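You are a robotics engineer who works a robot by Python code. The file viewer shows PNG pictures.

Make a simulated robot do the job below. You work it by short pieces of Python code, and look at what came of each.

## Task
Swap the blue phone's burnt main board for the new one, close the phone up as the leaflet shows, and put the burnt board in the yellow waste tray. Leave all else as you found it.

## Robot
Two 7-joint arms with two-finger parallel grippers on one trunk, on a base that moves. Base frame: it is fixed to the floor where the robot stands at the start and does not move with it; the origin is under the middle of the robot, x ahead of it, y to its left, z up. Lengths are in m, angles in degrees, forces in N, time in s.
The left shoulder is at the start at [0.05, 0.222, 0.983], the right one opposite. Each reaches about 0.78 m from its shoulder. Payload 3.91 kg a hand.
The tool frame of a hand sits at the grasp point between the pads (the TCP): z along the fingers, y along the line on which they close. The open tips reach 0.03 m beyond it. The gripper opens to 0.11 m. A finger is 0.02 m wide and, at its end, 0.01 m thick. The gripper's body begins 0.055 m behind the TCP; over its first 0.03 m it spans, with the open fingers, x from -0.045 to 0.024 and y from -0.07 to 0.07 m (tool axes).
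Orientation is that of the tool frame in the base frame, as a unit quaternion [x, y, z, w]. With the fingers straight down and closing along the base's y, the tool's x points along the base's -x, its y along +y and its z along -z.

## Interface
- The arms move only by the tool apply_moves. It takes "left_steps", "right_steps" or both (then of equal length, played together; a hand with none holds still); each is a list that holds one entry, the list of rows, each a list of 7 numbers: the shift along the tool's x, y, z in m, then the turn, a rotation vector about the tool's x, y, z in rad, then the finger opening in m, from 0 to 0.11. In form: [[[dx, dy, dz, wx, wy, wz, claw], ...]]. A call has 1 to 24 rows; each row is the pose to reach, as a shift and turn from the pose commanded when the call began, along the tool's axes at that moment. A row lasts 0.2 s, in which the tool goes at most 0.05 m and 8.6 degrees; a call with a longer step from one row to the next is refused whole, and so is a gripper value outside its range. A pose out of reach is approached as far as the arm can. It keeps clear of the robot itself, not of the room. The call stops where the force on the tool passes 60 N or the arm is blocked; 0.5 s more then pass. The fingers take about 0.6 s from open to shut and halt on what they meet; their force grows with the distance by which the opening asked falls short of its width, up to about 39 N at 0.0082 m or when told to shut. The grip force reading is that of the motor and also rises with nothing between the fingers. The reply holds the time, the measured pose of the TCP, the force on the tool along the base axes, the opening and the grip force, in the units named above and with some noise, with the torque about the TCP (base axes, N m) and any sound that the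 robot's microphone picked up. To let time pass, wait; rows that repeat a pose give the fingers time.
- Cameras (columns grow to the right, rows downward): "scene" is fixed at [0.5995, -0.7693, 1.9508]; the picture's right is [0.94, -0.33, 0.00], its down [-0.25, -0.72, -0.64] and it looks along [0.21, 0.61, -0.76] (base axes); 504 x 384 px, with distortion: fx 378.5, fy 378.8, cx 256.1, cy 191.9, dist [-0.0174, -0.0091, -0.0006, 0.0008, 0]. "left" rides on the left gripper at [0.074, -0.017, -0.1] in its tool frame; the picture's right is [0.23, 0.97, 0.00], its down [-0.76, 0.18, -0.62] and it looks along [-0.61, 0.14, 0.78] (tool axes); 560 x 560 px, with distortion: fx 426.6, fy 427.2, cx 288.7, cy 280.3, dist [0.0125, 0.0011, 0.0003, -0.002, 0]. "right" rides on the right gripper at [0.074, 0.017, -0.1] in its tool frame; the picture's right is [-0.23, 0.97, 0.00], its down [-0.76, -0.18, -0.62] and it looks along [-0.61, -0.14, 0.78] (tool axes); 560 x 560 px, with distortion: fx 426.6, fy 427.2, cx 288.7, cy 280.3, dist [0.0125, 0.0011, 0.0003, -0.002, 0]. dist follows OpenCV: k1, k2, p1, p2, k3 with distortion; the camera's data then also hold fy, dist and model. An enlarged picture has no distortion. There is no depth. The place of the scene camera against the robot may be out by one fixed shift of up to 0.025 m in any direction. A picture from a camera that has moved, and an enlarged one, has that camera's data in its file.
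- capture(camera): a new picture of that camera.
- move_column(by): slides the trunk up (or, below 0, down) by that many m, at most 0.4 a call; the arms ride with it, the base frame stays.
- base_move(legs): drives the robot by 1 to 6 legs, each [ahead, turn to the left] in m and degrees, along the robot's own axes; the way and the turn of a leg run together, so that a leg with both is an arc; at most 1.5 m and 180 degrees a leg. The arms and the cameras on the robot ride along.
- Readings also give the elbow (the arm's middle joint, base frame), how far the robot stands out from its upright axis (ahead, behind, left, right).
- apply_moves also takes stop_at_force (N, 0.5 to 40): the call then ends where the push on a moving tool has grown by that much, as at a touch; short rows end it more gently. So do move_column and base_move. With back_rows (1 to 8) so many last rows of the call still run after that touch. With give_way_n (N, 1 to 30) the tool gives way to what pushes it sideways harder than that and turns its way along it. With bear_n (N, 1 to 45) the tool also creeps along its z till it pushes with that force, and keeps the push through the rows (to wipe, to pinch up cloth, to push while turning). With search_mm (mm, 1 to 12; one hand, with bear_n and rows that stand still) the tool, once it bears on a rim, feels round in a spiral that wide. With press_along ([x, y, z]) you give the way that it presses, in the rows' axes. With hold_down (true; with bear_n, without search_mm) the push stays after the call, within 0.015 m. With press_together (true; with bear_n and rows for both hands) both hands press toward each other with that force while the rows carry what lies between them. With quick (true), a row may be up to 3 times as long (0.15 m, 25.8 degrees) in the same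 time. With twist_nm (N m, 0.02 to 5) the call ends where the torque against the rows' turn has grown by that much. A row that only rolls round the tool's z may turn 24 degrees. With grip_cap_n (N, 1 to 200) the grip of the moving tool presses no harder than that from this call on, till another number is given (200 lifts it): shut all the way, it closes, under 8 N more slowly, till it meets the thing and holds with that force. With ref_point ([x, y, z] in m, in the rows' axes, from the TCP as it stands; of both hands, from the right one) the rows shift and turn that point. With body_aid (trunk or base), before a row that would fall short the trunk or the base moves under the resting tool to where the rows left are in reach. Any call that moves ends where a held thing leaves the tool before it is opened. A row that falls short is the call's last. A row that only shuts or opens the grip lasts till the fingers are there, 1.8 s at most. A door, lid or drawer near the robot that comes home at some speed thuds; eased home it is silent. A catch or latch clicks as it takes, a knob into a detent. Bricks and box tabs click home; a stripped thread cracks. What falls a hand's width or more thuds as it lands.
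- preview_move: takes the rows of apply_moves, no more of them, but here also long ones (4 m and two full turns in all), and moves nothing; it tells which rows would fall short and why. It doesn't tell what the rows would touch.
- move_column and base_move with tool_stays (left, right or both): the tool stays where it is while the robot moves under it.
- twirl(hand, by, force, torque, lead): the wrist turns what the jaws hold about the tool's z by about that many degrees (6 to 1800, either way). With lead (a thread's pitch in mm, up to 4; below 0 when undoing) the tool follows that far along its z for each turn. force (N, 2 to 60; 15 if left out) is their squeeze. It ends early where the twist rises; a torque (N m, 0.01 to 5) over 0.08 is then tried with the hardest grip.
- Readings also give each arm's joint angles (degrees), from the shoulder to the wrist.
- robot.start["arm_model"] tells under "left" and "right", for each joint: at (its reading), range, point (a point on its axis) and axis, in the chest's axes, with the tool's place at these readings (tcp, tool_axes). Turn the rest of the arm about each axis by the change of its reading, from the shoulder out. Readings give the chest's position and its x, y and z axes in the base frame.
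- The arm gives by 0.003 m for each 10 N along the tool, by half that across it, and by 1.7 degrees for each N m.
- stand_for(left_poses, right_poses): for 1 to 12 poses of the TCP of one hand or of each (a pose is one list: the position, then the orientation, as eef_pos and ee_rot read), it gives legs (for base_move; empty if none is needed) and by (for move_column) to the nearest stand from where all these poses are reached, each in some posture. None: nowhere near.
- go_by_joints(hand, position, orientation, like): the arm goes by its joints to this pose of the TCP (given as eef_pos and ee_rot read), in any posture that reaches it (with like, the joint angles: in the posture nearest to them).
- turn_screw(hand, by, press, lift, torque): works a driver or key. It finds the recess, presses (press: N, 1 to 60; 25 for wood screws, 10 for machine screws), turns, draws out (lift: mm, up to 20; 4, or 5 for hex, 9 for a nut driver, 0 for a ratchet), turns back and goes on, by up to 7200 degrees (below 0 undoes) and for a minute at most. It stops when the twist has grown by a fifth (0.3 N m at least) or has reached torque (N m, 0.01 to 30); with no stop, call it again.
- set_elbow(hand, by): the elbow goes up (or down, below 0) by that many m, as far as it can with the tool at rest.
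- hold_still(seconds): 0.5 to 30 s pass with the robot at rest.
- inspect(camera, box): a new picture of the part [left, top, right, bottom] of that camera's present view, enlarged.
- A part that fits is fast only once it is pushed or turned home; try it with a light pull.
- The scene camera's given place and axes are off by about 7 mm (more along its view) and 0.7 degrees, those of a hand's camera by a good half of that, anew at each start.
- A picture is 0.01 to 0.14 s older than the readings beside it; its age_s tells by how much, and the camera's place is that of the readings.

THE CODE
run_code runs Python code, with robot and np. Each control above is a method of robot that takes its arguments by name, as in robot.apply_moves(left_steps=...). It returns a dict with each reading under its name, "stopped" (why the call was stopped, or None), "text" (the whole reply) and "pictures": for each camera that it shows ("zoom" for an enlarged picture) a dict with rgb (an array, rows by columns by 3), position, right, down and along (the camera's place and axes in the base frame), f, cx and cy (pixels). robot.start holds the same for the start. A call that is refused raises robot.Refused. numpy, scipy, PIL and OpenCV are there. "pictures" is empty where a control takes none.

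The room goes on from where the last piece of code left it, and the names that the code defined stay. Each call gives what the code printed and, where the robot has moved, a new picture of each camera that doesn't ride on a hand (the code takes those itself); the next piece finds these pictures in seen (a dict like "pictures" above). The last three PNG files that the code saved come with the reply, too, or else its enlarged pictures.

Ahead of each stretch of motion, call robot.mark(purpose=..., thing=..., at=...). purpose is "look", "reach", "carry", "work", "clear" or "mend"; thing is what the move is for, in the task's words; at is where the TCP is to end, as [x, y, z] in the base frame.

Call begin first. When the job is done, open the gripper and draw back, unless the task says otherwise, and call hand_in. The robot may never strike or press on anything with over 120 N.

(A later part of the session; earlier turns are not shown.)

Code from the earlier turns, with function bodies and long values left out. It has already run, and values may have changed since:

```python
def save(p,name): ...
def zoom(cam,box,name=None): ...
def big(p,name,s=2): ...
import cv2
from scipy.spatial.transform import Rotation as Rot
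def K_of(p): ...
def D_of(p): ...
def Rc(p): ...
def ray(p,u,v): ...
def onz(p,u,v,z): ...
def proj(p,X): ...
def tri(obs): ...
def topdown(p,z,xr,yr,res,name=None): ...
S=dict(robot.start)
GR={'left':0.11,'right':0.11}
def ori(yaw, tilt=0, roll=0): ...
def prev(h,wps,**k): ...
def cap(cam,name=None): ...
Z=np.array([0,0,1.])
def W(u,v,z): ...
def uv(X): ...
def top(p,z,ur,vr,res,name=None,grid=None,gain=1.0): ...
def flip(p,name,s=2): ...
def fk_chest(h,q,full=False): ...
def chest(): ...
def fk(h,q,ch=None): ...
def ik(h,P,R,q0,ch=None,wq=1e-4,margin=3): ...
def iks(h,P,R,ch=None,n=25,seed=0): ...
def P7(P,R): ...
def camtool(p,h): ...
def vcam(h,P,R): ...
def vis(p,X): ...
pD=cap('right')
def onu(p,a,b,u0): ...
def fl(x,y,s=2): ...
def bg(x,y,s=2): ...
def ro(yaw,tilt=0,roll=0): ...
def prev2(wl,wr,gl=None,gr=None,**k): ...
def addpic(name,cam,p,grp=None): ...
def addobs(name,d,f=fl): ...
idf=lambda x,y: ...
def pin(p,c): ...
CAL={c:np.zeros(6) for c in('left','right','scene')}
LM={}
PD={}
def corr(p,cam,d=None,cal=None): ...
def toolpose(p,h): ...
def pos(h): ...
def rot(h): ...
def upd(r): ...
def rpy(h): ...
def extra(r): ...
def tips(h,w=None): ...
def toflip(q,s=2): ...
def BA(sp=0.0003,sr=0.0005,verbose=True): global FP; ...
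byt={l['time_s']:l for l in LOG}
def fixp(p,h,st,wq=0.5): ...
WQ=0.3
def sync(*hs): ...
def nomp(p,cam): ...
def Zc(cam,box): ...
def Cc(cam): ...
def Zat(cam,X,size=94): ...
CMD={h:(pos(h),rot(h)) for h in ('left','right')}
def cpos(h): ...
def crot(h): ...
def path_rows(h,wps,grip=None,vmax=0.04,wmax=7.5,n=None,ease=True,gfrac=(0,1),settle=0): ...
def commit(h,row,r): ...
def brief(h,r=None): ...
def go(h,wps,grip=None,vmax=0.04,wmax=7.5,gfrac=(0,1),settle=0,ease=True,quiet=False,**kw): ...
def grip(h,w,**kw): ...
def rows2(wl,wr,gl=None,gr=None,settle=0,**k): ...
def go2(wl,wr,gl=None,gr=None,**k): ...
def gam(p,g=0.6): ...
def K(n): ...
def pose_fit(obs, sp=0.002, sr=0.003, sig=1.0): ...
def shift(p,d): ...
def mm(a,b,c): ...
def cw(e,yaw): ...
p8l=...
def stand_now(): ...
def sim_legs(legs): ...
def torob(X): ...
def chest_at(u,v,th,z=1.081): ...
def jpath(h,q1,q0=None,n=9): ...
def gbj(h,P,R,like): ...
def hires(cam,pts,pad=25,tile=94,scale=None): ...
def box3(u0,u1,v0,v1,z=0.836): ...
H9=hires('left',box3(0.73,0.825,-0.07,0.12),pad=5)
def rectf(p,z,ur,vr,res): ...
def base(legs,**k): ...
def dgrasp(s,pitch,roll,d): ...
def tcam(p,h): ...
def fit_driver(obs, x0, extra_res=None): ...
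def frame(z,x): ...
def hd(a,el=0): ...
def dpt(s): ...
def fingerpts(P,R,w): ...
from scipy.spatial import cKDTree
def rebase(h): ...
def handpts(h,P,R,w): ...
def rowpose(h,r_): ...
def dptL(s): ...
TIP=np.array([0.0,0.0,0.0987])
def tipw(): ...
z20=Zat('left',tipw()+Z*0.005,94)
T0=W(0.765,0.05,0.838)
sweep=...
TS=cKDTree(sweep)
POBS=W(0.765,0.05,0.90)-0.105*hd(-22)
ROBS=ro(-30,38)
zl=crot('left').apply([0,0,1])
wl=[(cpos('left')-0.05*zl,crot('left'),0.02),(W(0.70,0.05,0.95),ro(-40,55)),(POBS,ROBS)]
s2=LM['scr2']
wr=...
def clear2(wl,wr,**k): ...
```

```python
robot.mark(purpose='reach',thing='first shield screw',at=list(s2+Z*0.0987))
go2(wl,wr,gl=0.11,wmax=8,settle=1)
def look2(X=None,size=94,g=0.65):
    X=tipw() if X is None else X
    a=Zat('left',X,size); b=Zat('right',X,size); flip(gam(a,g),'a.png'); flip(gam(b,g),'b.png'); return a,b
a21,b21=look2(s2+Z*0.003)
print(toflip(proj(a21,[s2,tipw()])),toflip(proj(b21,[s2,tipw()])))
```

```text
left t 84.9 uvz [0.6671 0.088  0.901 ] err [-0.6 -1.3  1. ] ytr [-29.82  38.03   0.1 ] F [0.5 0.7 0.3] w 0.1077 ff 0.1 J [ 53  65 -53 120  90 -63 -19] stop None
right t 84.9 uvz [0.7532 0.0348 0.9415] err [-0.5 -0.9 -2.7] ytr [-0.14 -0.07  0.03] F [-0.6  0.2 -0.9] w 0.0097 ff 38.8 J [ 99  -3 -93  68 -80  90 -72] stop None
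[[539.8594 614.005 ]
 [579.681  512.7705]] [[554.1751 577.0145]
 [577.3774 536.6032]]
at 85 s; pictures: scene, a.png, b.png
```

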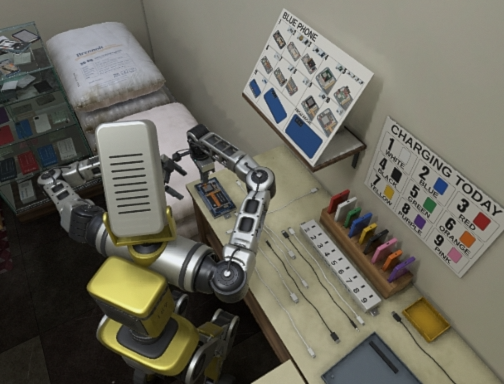

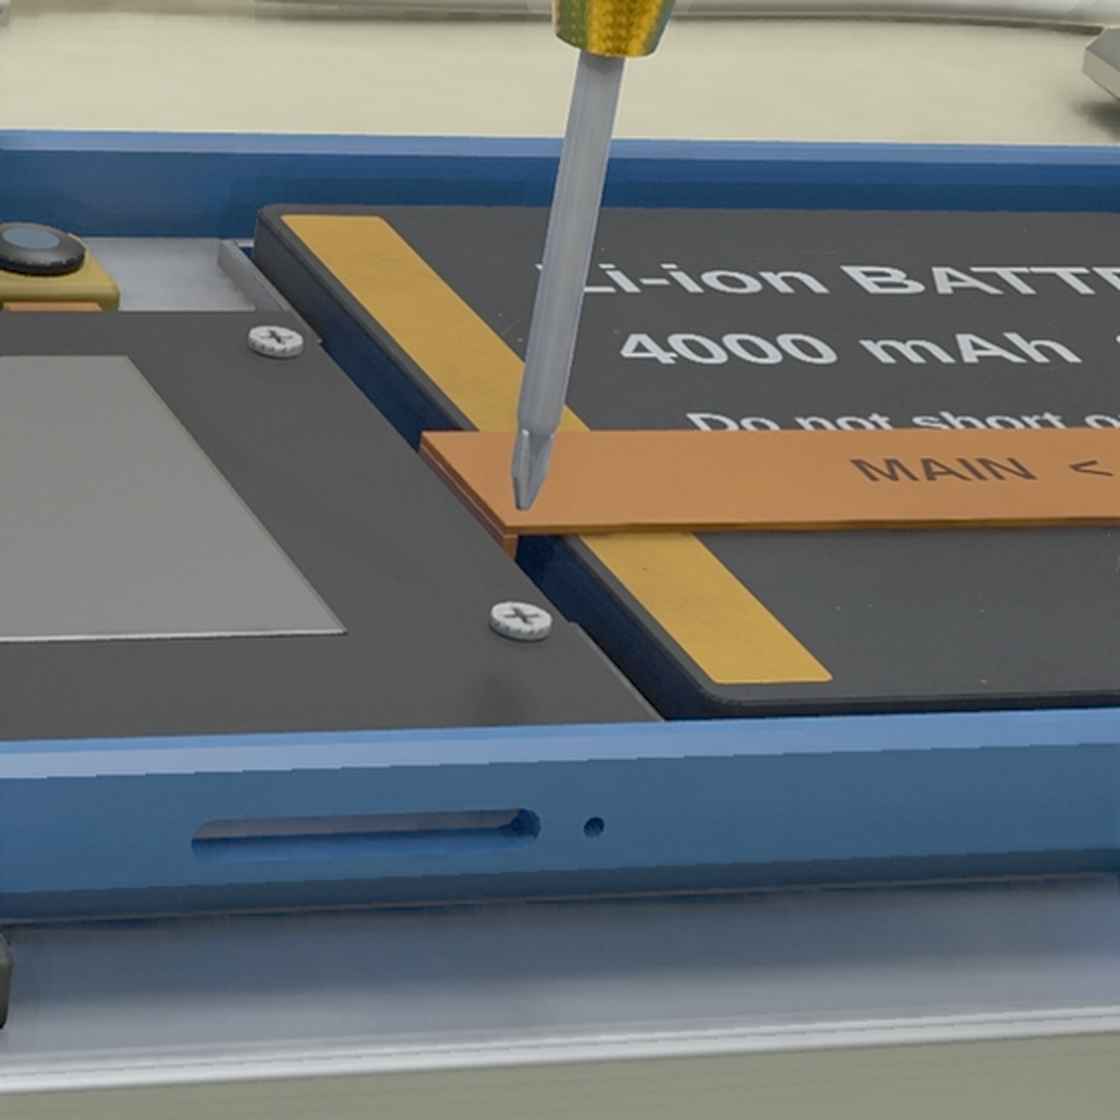

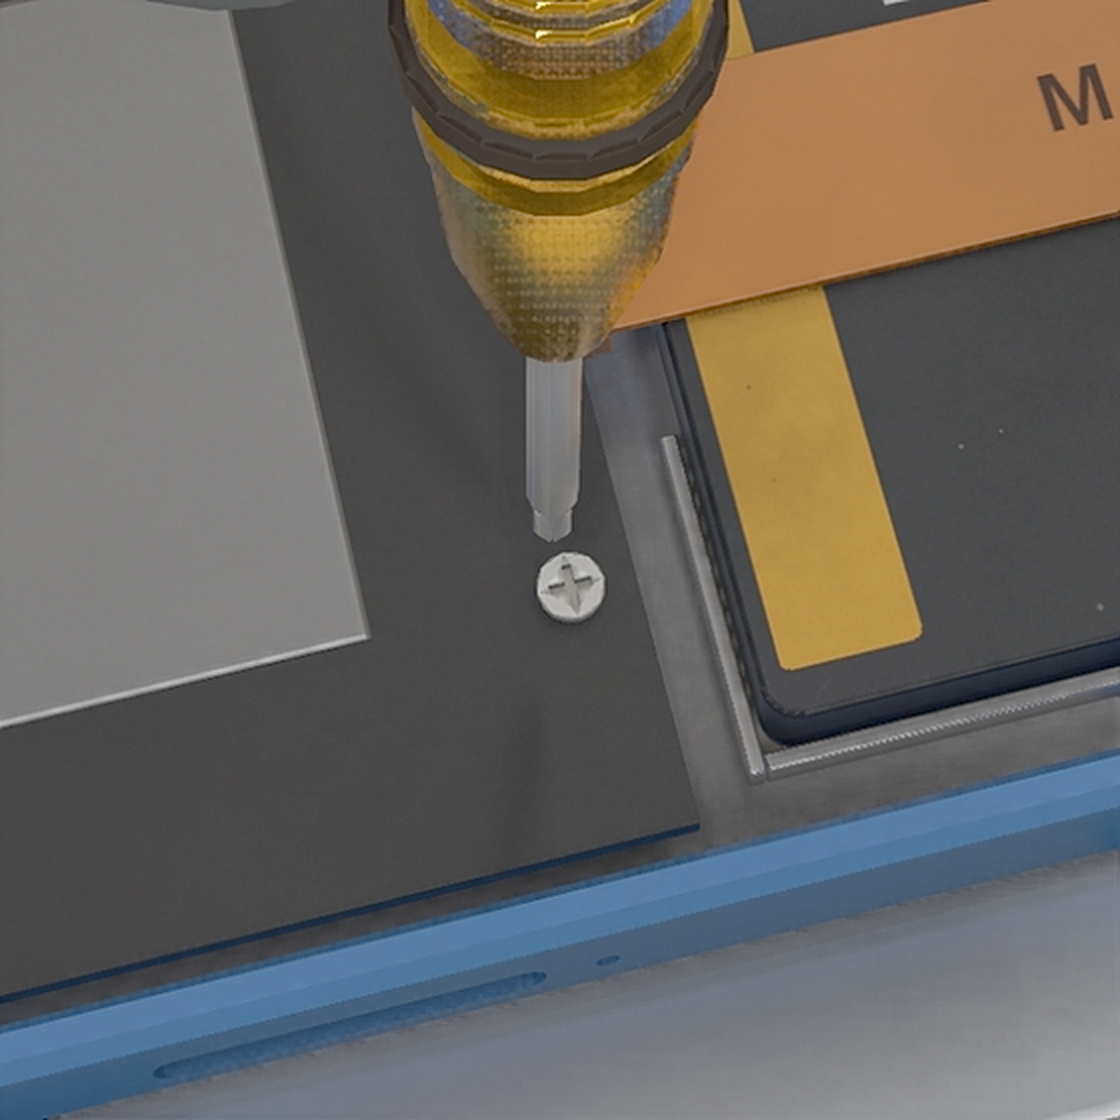

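```python
KEY=corr(H9['nom'],'left',PD['9l'])
def patch(p,X,half,res=7e-5):
    c=uv(X); im=top(p,c[2],[c[0]-half,c[0]+half+1e-9],[c[1]-half,c[1]+half+1e-9],res); return im
def feat_img(im):
    g=cv2.cvtColor(im,cv2.COLOR_RGB2GRAY).astype(np.float32); g=np.sqrt(g+4)
    return cv2.GaussianBlur(g,(0,0),1.2)-cv2.GaussianBlur(g,(0,0),9)
FE={}
def addfeat(name,X,key=None,half=0.0021): FE[name]=(np.array(X),feat_img(patch(key or KEY,X,half+0.00105))[15:-15,15:-15],half)
ZB=0.8366
for k in('y1','y2','y3','y4'): addfeat(k,W(*uv(LM[k])[:2],ZB))
for i,(u_,v_) in enumerate([(799,12.5),(798.5,3),(798.5,-6),(798.5,-15),(788.5,12.5),(788.5,3),(788.5,-6),(788.5,-15),(758.5,-29),(753.5,-29),(758.5,-34),(753.5,-34)]): addfeat('t%d'%i,W(u_/1e3,v_/1e3,ZB))
for i,(u_,v_) in enumerate([(782.8,82.6),(773.9,82.6),(782.8,87.6),(773.9,87.6)]): addfeat('e%d'%i,W(u_/1e3,v_/1e3,0.8352),half=0.0014)
for k in('g1','g2','g3','g4'): addfeat(k,W(*uv(LM[k])[:2],0.83685))
def match(p,name,srch=0.0028,res=7e-5):
    X,T,half=FE[name]; q=proj(p,X); h_,w_=p['rgb'].shape[:2]
    m=half*p['f']/np.linalg.norm(X-p['position'])
    if not(m<q[0]<w_-m and m<q[1]<h_-m) or (X-p['position'])@p['along']<0: return None
    I=feat_img(patch(p,X,half+srch,res)); R=cv2.matchTemplate(I,T,cv2.TM_CCOEFF_NORMED); _,sc,_,(x,y)=cv2.minMaxLoc(R)
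    if not(0<x<R.shape[1]-1 and 0<y<R.shape[0]-1): return None
    sub=lambda a,b,c:0.5*(a-c)/(a-2*b+c+1e-12)
    dx=x+sub(*R[y,x-1:x+2])-(R.shape[1]-1)/2; dy=y+sub(*R[y-1:y+2,x])-(R.shape[0]-1)/2
    return sc,proj(p,X+W(-dy*res,-dx*res,0))
def locate(ps,names=None,thr=0.72,verbose=True,sr=0.002,srch=0.003):
    single=isinstance(ps,dict); ps=[ps] if single else ps; d=np.zeros(6); names=names or list(FE)
    for it in range(3):
        obs=[];nm=[]
        for p in ps:
            q=shift(p,d)
            for n in names:
                m=match(q,n,srch if it==0 else 0.0007)
                if m and m[0]>thr: obs.append((p,FE[n][0],*m[1])); nm.append(n)
        if it==0 and len(obs)>2:
            off=np.array([onz(o[0],o[2],o[3],o[1][2])-o[1] for o in obs]); D=np.linalg.norm(off[:,None]-off[None],axis=2); b=(D<0.0007).sum(1).argmax(); keep=D[b]<0.0009
            obs=[o for o,k in zip(obs,keep) if k]; nm=[o for o,k in zip(nm,keep) if k]
        if not obs: print('no features'); break
        d,r_=pose_fit(obs,sp=0.0012,sr=sr,sig=0.5)
    if verbose and obs: print('loc',len(obs),'d',(uv(d[:3])*1000).round(2),np.degrees(d[3:]).round(2),'rms',np.sqrt((r_**2).mean()).round(3),[n for n,e in zip(nm,r_) if np.abs(e).max()>0.15])
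    out=[shift(p,d) for p in ps]; return out[0] if single else out
def truetool(p):
    h=p['cam']; c=CAL[h]; A=Rot.from_rotvec(c[3:]).as_matrix()@Rc(p); o=p['position']-A.T@c[:3]
    return toolpose(dict(position=o,right=A[0],down=A[1],along=A[2]),h)
b21w=Zat('right',s2,220); a21w=Zat('left',s2+mm(10,0,0),160)
a21_,_=locate([a21,a21w]); b21_,_=locate([b21,b21w])
print(toflip(proj(a21_,s2)),toflip(proj(b21_,s2)))
Xt,e=tri([(a21_,*fl(523,510)),(b21_,*fl(552,536))]); print('tip-screw',(uv(Xt-s2)*1000).round(2),e)
Pt,Rt=truetool(b21_); print('tool',uv(Pt),'TIP',Rt.inv().apply(Xt-Pt)*1000)
Xn,e=tri([(a21_,*fl(604,50)),(b21_,*fl(554,335))]); print('nose',Rt.inv().apply(Xn-Pt)*1000,e)
```

```text
loc 23 d [-0.01 -0.72  0.24] [-0.05  0.04 -0.01] rms 0.033 []
loc 13 d [ 0.45 -0.09  0.87] [0.13 0.08 0.15] rms 0.051 ['y2']
[522.311  616.6816] [571.0171 587.2687]
tip-screw [0.31 0.69 5.13] [0.0, 0.0]
tool [0.7536 0.0352 0.9422] TIP [-0.6051  0.9128 99.5795]
nose [ 0.6682  1.1702 77.1446] [0.0002, 0.0002]
at 85 s; pictures: 363_zoom.png, 365_zoom.png
```

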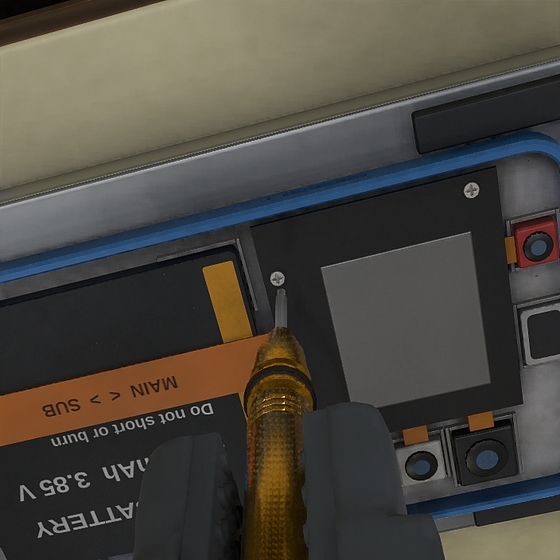

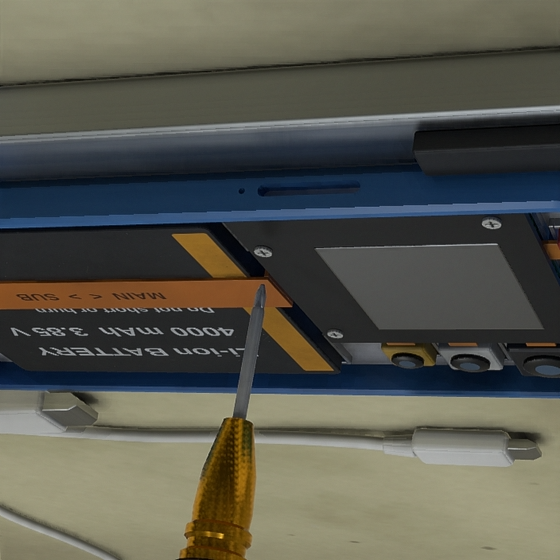

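```python
TIP=Rt.inv().apply(Xt-Pt)
c=cpos('right')
go('right',[(c+mm(-0.3,-0.7,-2.5),None,0.0013),(c+mm(-0.3,-0.7,-7.5),None,0.0008)],ease=False,stop_at_force=2.0)
def meas(X=None,size=94,save=True):
    X=tipw() if X is None else X
    a=Zat('left',X,size); b=Zat('right',X,size); aw=Zat('left',X+mm(10,0,0),160); bw=Zat('right',X,220)
    a,_=locate([a,aw]); b,_=locate([b,bw])
    if save:
        for p,n in((a,'a.png'),(b,'b.png')):
            q=proj(p,X).astype(int); r0_=np.clip(q[1]-100,0,360); c0_=np.clip(q[0]-100,0,360); cr=dict(p); cr['rgb']=p['rgb'][r0_:r0_+200,c0_:c0_+200]; cr['cx']=p['cx']-c0_; cr['cy']=p['cy']-r0_
            flip(gam(cr,0.65),n,5); p['crop']=cr
    P,R=truetool(b); print('tip-target (right cam)',(uv(P+R.apply(TIP)-X)*1000).round(2))
    return a,b
def fc(x,y): return 199-(x-2)/5,199-(y-2)/5
a22,b22=meas(s2)
```

```text
CMD reset right
right t 87.0 uvz [0.7552 0.0352 0.9367] err [0. 0. 0.] ytr [-0.09 -0.19  0.04] F [0.2 0.7 0.1] w 0.0097 ff 39.0 J [ 99  -3 -93  68 -80  90 -72] stop stopped in row 8 (right hand): the force on the tool changed by as much as was asked; the commanded pose now lies on the row's line, as far along as the tool got
  > stopped in row 8 (right hand): the force on the tool changed by as much as was asked; the commanded pose now lies on the row's line, as far along as the tool got
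loc 25 d [-0.04 -0.73  0.18] [-0.04  0.02 -0.02] rms 0.036 []
loc 13 d [-0.82 -1.33  0.5 ] [0.1  0.07 0.1 ] rms 0.047 ['y2']
tip-target (right cam) [ 0.82 -0.27 -0.03]
at 87 s; pictures: scene, a.png, b.png
```

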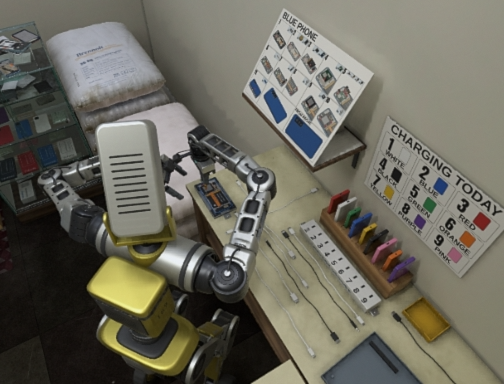

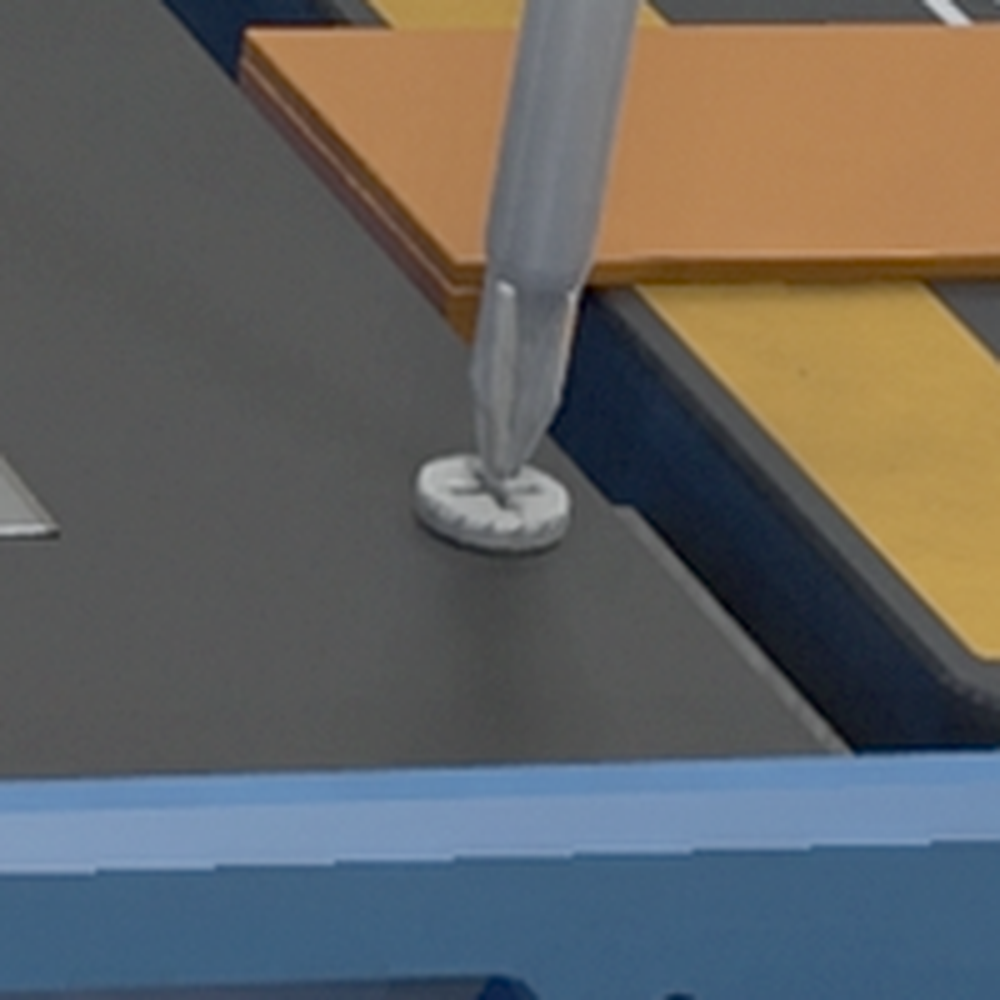

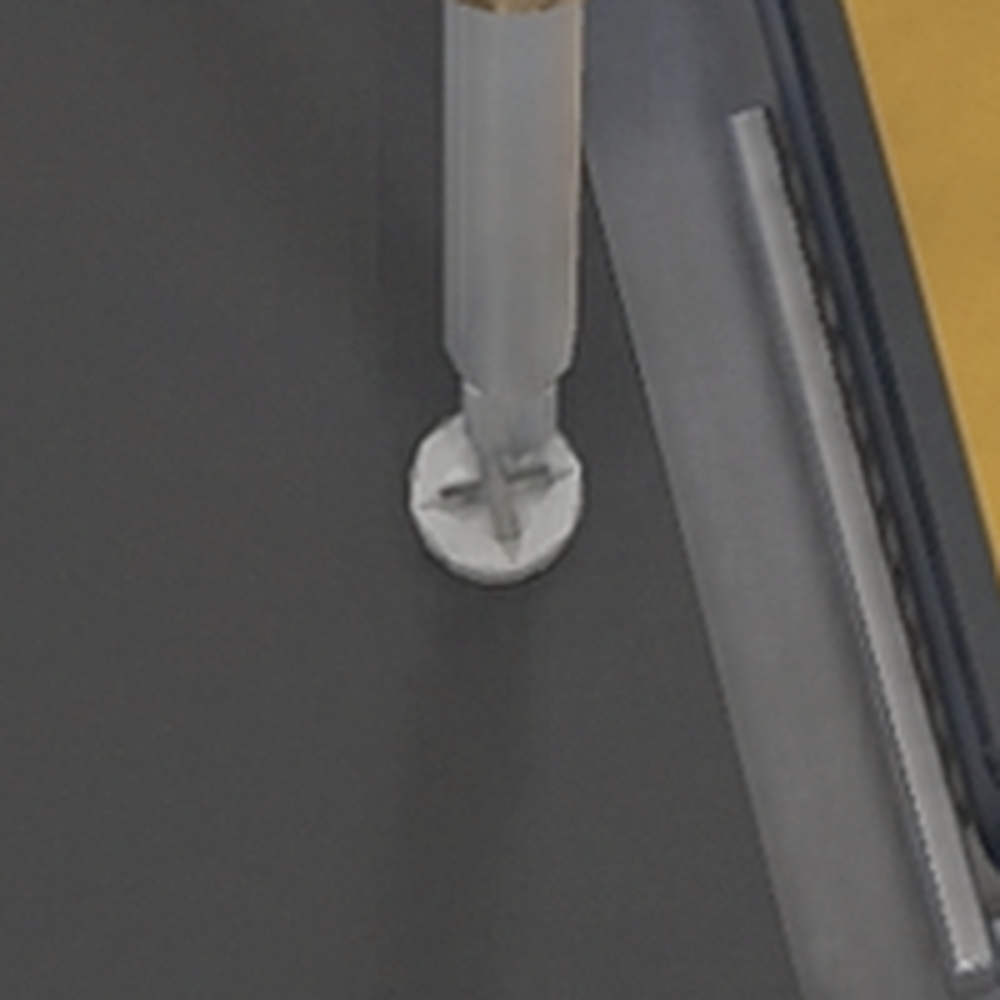

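```python
robot.mark(purpose='work',thing='undo the first shield screw',at=list(s2+Z*0.0987))
c=cpos('right')
go('right',[(c+mm(-0.9,0.3,0.1),None,0.0005),(c+mm(-0.9,0.3,-1.2),None,0.0007)],ease=False,settle=2)
a23,b23=meas(s2)
```

```text
right t 88.3 uvz [0.7528 0.0363 0.9379] err [-1.5  0.7  2.4] ytr [-0.06 -0.01  0.03] F [-0.6  0.2  1.9] w 0.0097 ff 38.9 J [ 99  -3 -93  68 -80  90 -72] stop None
  > left_mean force: [0.13, 0.34, -0.11]
  > right_mean force: [0.35, -0.18, 2.16]
loc 23 d [ 0.05 -0.73  0.27] [-0.06  0.06 -0.03] rms 0.037 []
loc 13 d [ 0.68 -1.92 -0.66] [0.11 0.16 0.07] rms 0.048 ['y2']
tip-target (right cam) [-0.01  0.21 -0.1 ]
at 88 s; pictures: scene, a.png, b.png
```

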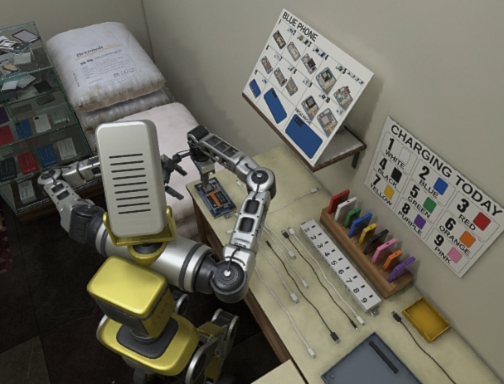

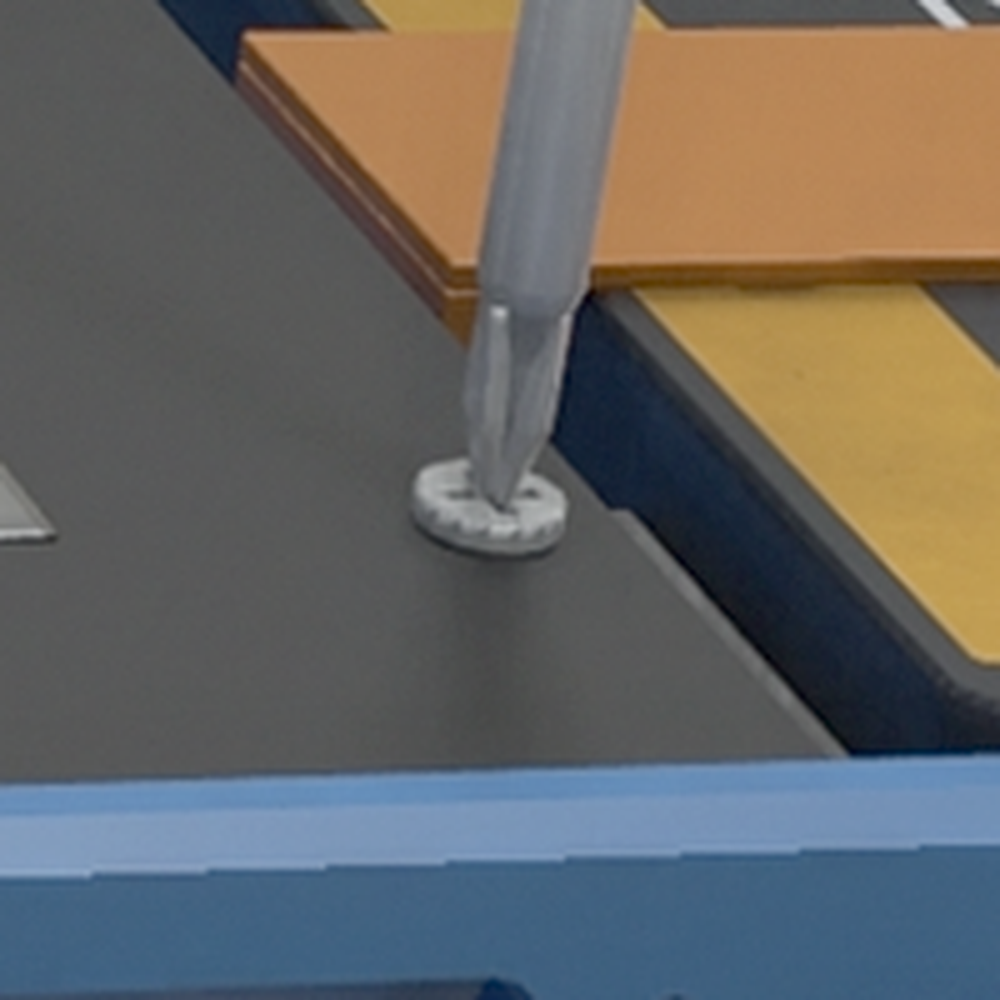

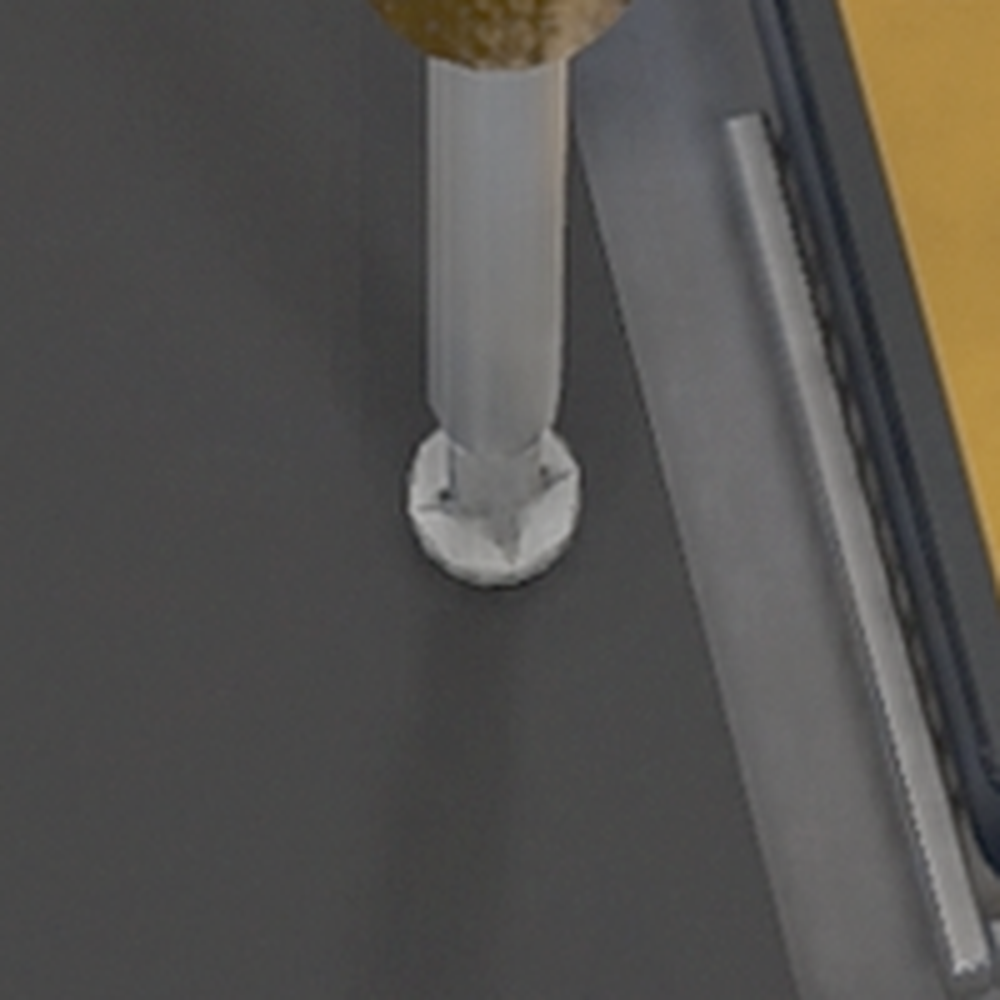

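```python
def turn_rows(h,deg,step,dz0=0,dz1=None,lat=(0,0),tip=None,pre=1):
    tip=TIP if tip is None else tip; dz1=dz0 if dz1 is None else dz1
    p0,r0=CMD[h]; T=p0+r0.apply(tip); n=int(np.ceil(abs(deg)/step)); rows=[]
    for i in range(1-pre,n+1):
        a=max(i,0)/n; R=r0*Rot.from_euler('z',-deg*a,degrees=True); P=T+mm(lat[0],lat[1],dz0+(dz1-dz0)*a)-R.apply(tip)
        rows.append([float(x) for x in np.r_[r0.inv().apply(P-p0),(r0.inv()*R).as_rotvec(),GR[h]]])
    return rows
def run(h,rows,**kw):
    r=upd(robot.apply_moves(**{h+'_steps':[rows]},**kw)); commit(h,rows[-1],r); brief(h); extra(r); print('  M',S[h+'_moment']); return r
rows=turn_rows('right',80,8,dz0=-1.5,lat=(0,-0.2)); run('right',rows+[rows[-1]])
a24,b24=meas(s2)
```

```text
right t 90.9 uvz [0.7546 0.035  0.9366] err [-1.  -0.5  2.6] ytr [79.76  0.14  0.24] F [ 0.1 -0.3  5.7] w 0.0097 ff 38.6 J [  96   -3  -90   68  -83   92 -152] stop None
  M [0.03, 0.04, 0.06]
loc 24 d [ 0.06 -0.7   0.36] [-0.04  0.05 -0.03] rms 0.034 []
loc 6 d [-0.24 -0.58  0.25] [-0.06  0.   -0.01] rms 0.018 []
tip-target (right cam) [-0.46 -0.37 -0.35]
at 91 s; pictures: scene, a.png, b.png
```

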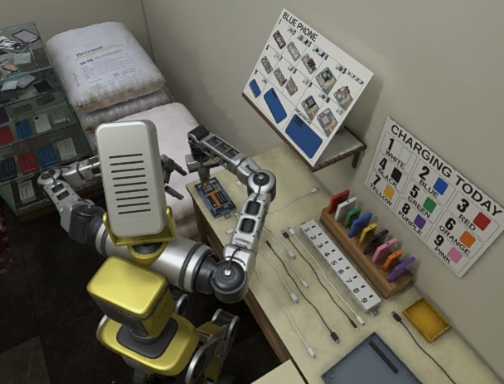

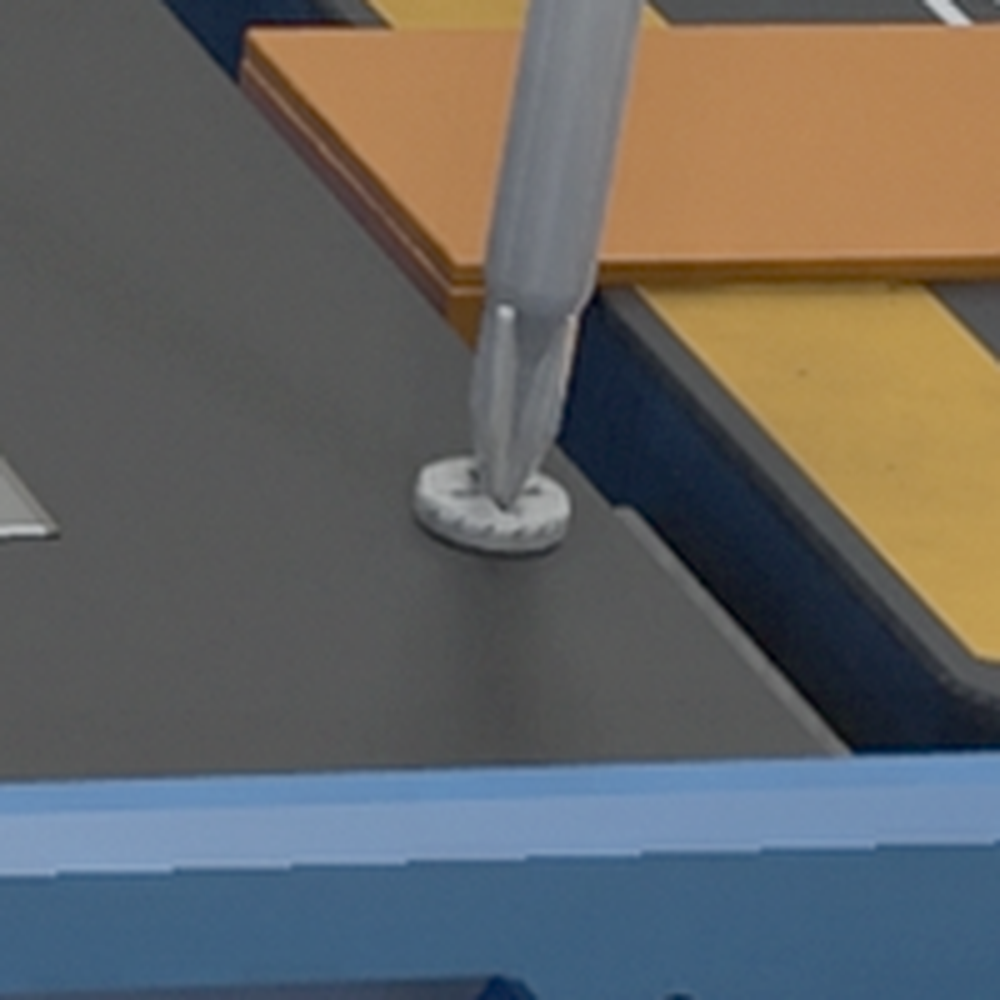

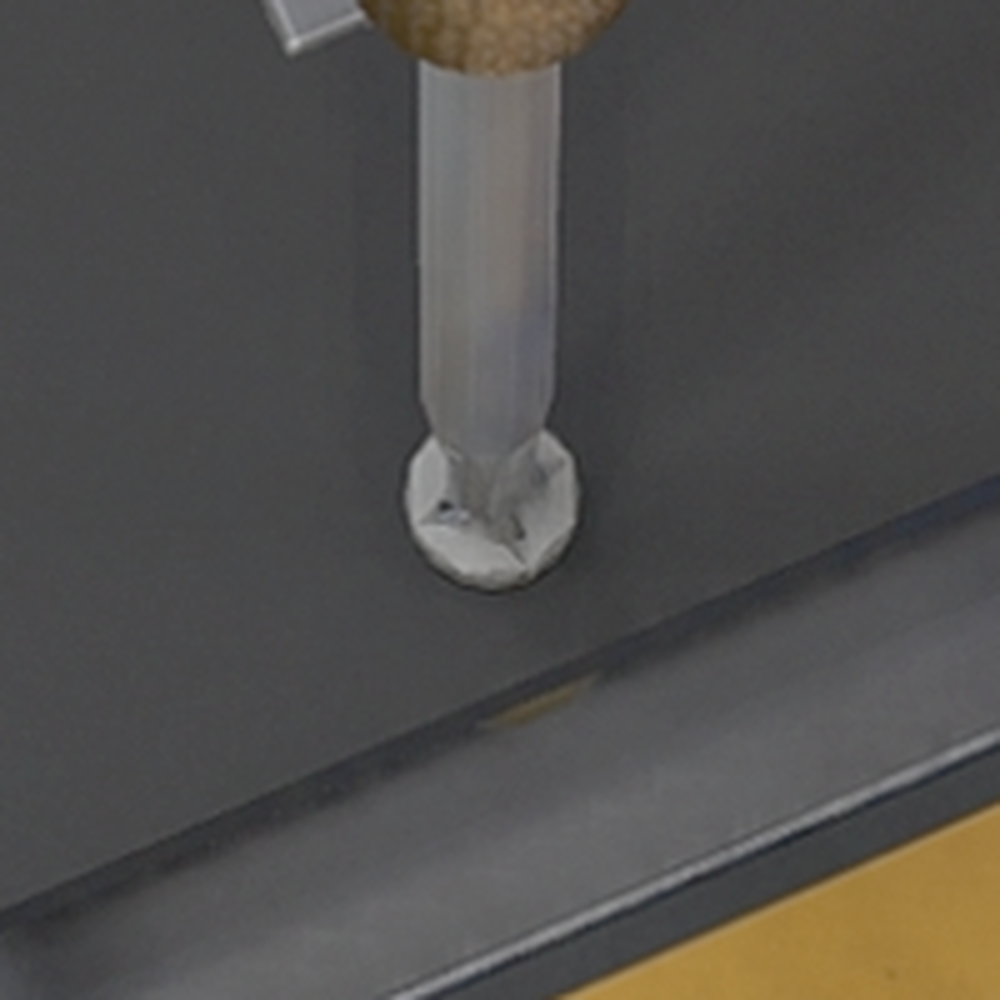

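```python
rows=turn_rows('right',-80,8.3,dz0=5.6,lat=(0.2,0.3)); run('right',rows)
a25,b25=meas(s2,save=False)
try:
    r=upd(robot.turn_screw(hand='right',by=-180,press=10,lift=3,torque=0.25)); rebase('right'); brief('right'); print(r['text'])
except robot.Refused as ex: print('refused',ex)
a26,b26=meas(s2)
```

```text
right t 93.4 uvz [0.753  0.0356 0.9387] err [-1.5 -0.  -0.9] ytr [-0.2  -0.11  0.03] F [-0.7 -1.  -0.8] w 0.0097 ff 39.1 J [ 98  -3 -92  68 -81  90 -72] stop None
  M [0.02, -0.02, 0.0]
loc 23 d [ 0.05 -0.72  0.18] [-0.06  0.04 -0.04] rms 0.036 []
loc 13 d [ 0.3  -1.32  1.25] [0.09 0.08 0.13] rms 0.047 ['y2']
tip-target (right cam) [-0.09  0.11  2.72]
right t 151.6 uvz [0.7553 0.0345 0.9391] err [0. 0. 0.] ytr [59.58 -0.59 -0.02] F [-0.3 -0.1  0.1] w 0.0097 ff 39.0 J [  96   -3  -89   68  -84   93 -132] stop None
time_s: 151.6
left_eef_pos: [0.6409, 0.2038, 0.9019]
left_ee_rot: [0.16, 0.932, -0.054, 0.321]
left_force: [0.2, 0.2, -0.7]
left_moment: [-0.02, -0.02, 0.0]
left_grip_width: 0.1077
left_finger_force: 0.0
left_joint angles: [53.0, 64.9, -52.9, 120.5, 90.0, -63.5, -18.8]
left_elbow: [0.2429, 0.2367, 1.0059]
right_eef_pos: [0.737, 0.169, 0.9391]
right_ee_rot: [-0.572, 0.82, -0.003, -0.006]
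right_force: [-0.3, -0.2, 0.1]
right_moment: [0.0, 0.01, 0.0]
right_grip_width: 0.0097
right_finger_force: 39.0
right_joint angles: [96.2, -3.2, -89.1, 67.5, -84.0, 93.3, -131.8]
right_elbow: [0.8545, -0.0933, 1.113]
trunk travel left (down, up): [-0.323, 0.159]
robot x, y, heading: [0.4845, -0.217, 46.9]
stands out: [0.504, 0.293, 0.556, 0.293]
chest position: [0.4854, -0.2171, 1.0821]
chest axes: [[0.681, 0.7323, 0.0], [-0.7323, 0.681, 0.0], [0.0, 0.0, 1.0]]
turned: -131.0
loc 22 d [ 0.31  0.64 -0.18] [-0.05  0.02  0.  ] rms 0.035 []
loc 10 d [ 0.58 -1.06  0.66] [-0.05 -0.03  0.13] rms 0.024 []
tip-target (right cam) [ 1.26 -2.26  2.61]
at 152 s; pictures: scene, a.png, b.png
```

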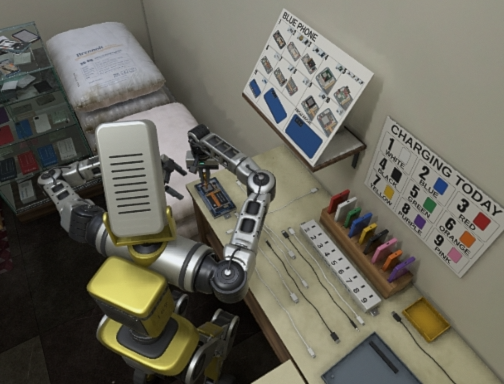

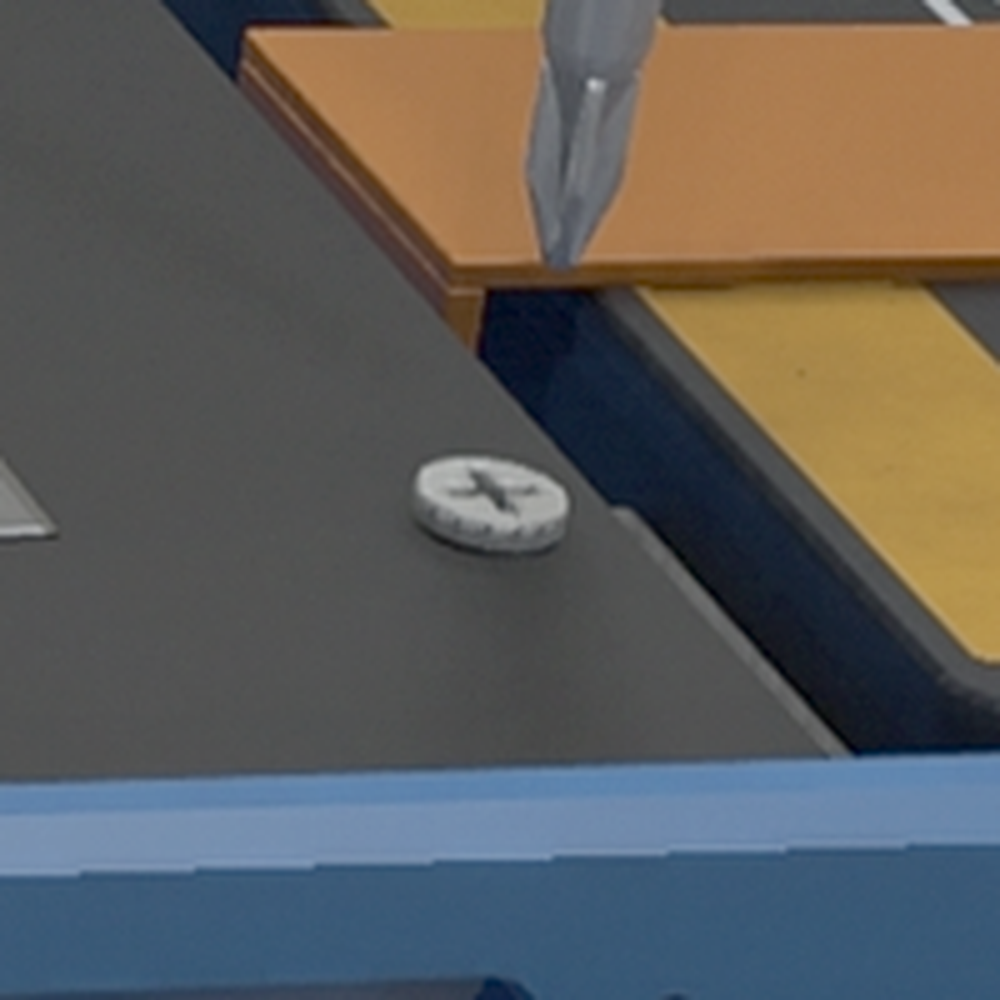

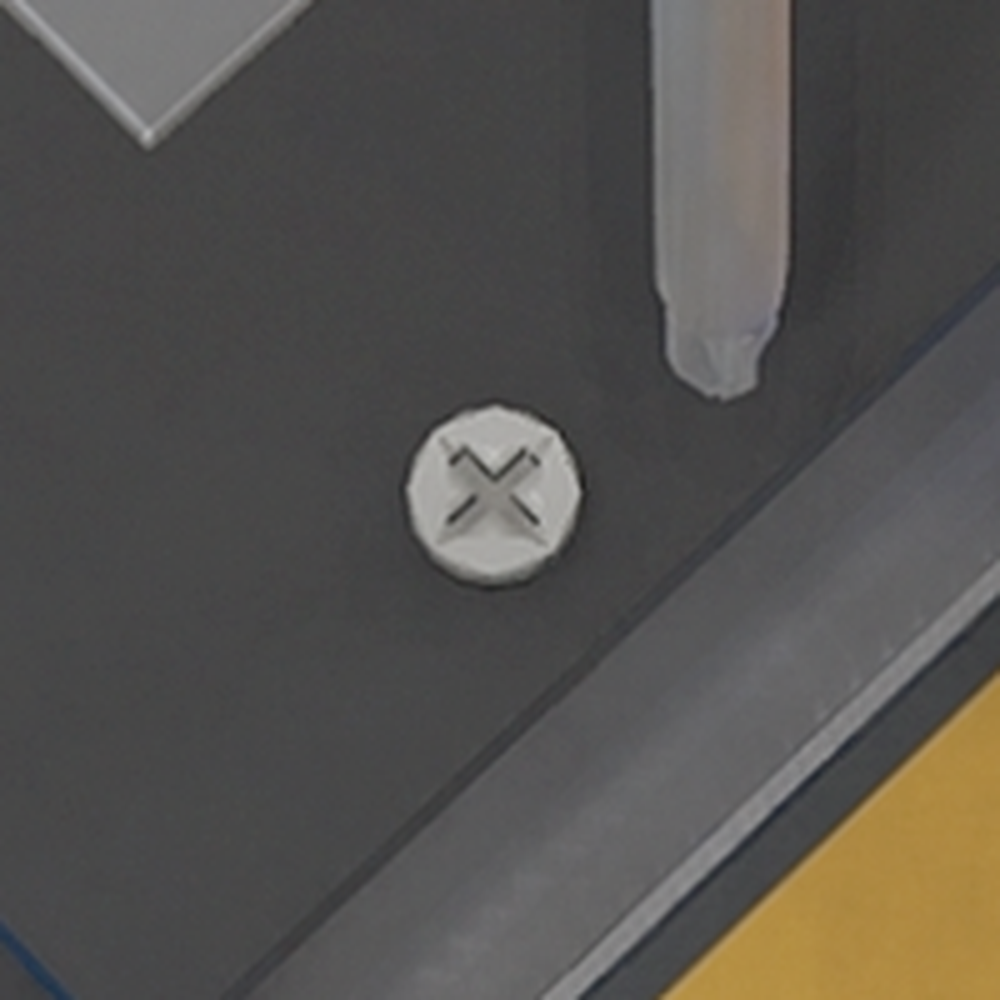

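```python
for n,xy,z in [('farFL',(411,254),0.82),('farBL',(600,274),0.82),('farBR',(793,379),0.82),('cntFL',(449,322),0.9),('cntFR',(641,484),0.9),('cntBL',(700,342),0.9),('tub',(520,350),0.9),('glassFL',(699,470),0.9),('blueNR',(465,557),0.72),('blueFR',(334,390),0.72),('blueNL',(180,575),0.72),('floorcnt',(396,700),0)]:
    print(n,uv(onz(p8l,*bg(*xy),z)).round(2))
print(uv(p8l['position']))
big(gam(Zc('scene',[0,0,126,96]),0.6),'a.png')
big(gam(Zc('scene',[0,80,126,220]),0.6),'b.png')
im=gam(corr(fixp(pD,'right',byt[10.4],WQ),'right'),0.6); flip(im,'c.png')
```

```text
farFL [-1.7   1.31  0.82]
farBL [-1.77  1.97  0.82]
farBR [-0.85  1.96  0.82]
cntFL [-0.8   1.03  0.9 ]
cntFR [-0.18  1.02  0.9 ]
cntBL [-0.81  1.6   0.9 ]
tub [-0.67  1.1   0.9 ]
glassFL [-0.22  1.13  0.9 ]
blueNR [-0.33  0.88  0.72]
blueFR [-0.93  0.89  0.72]
blueNL [-0.34  0.54  0.72]
floorcnt [-0.88  1.08  0.  ]
[0.5454 0.3981 1.2766]
at 152 s; pictures: a.png, b.png, c.png
```

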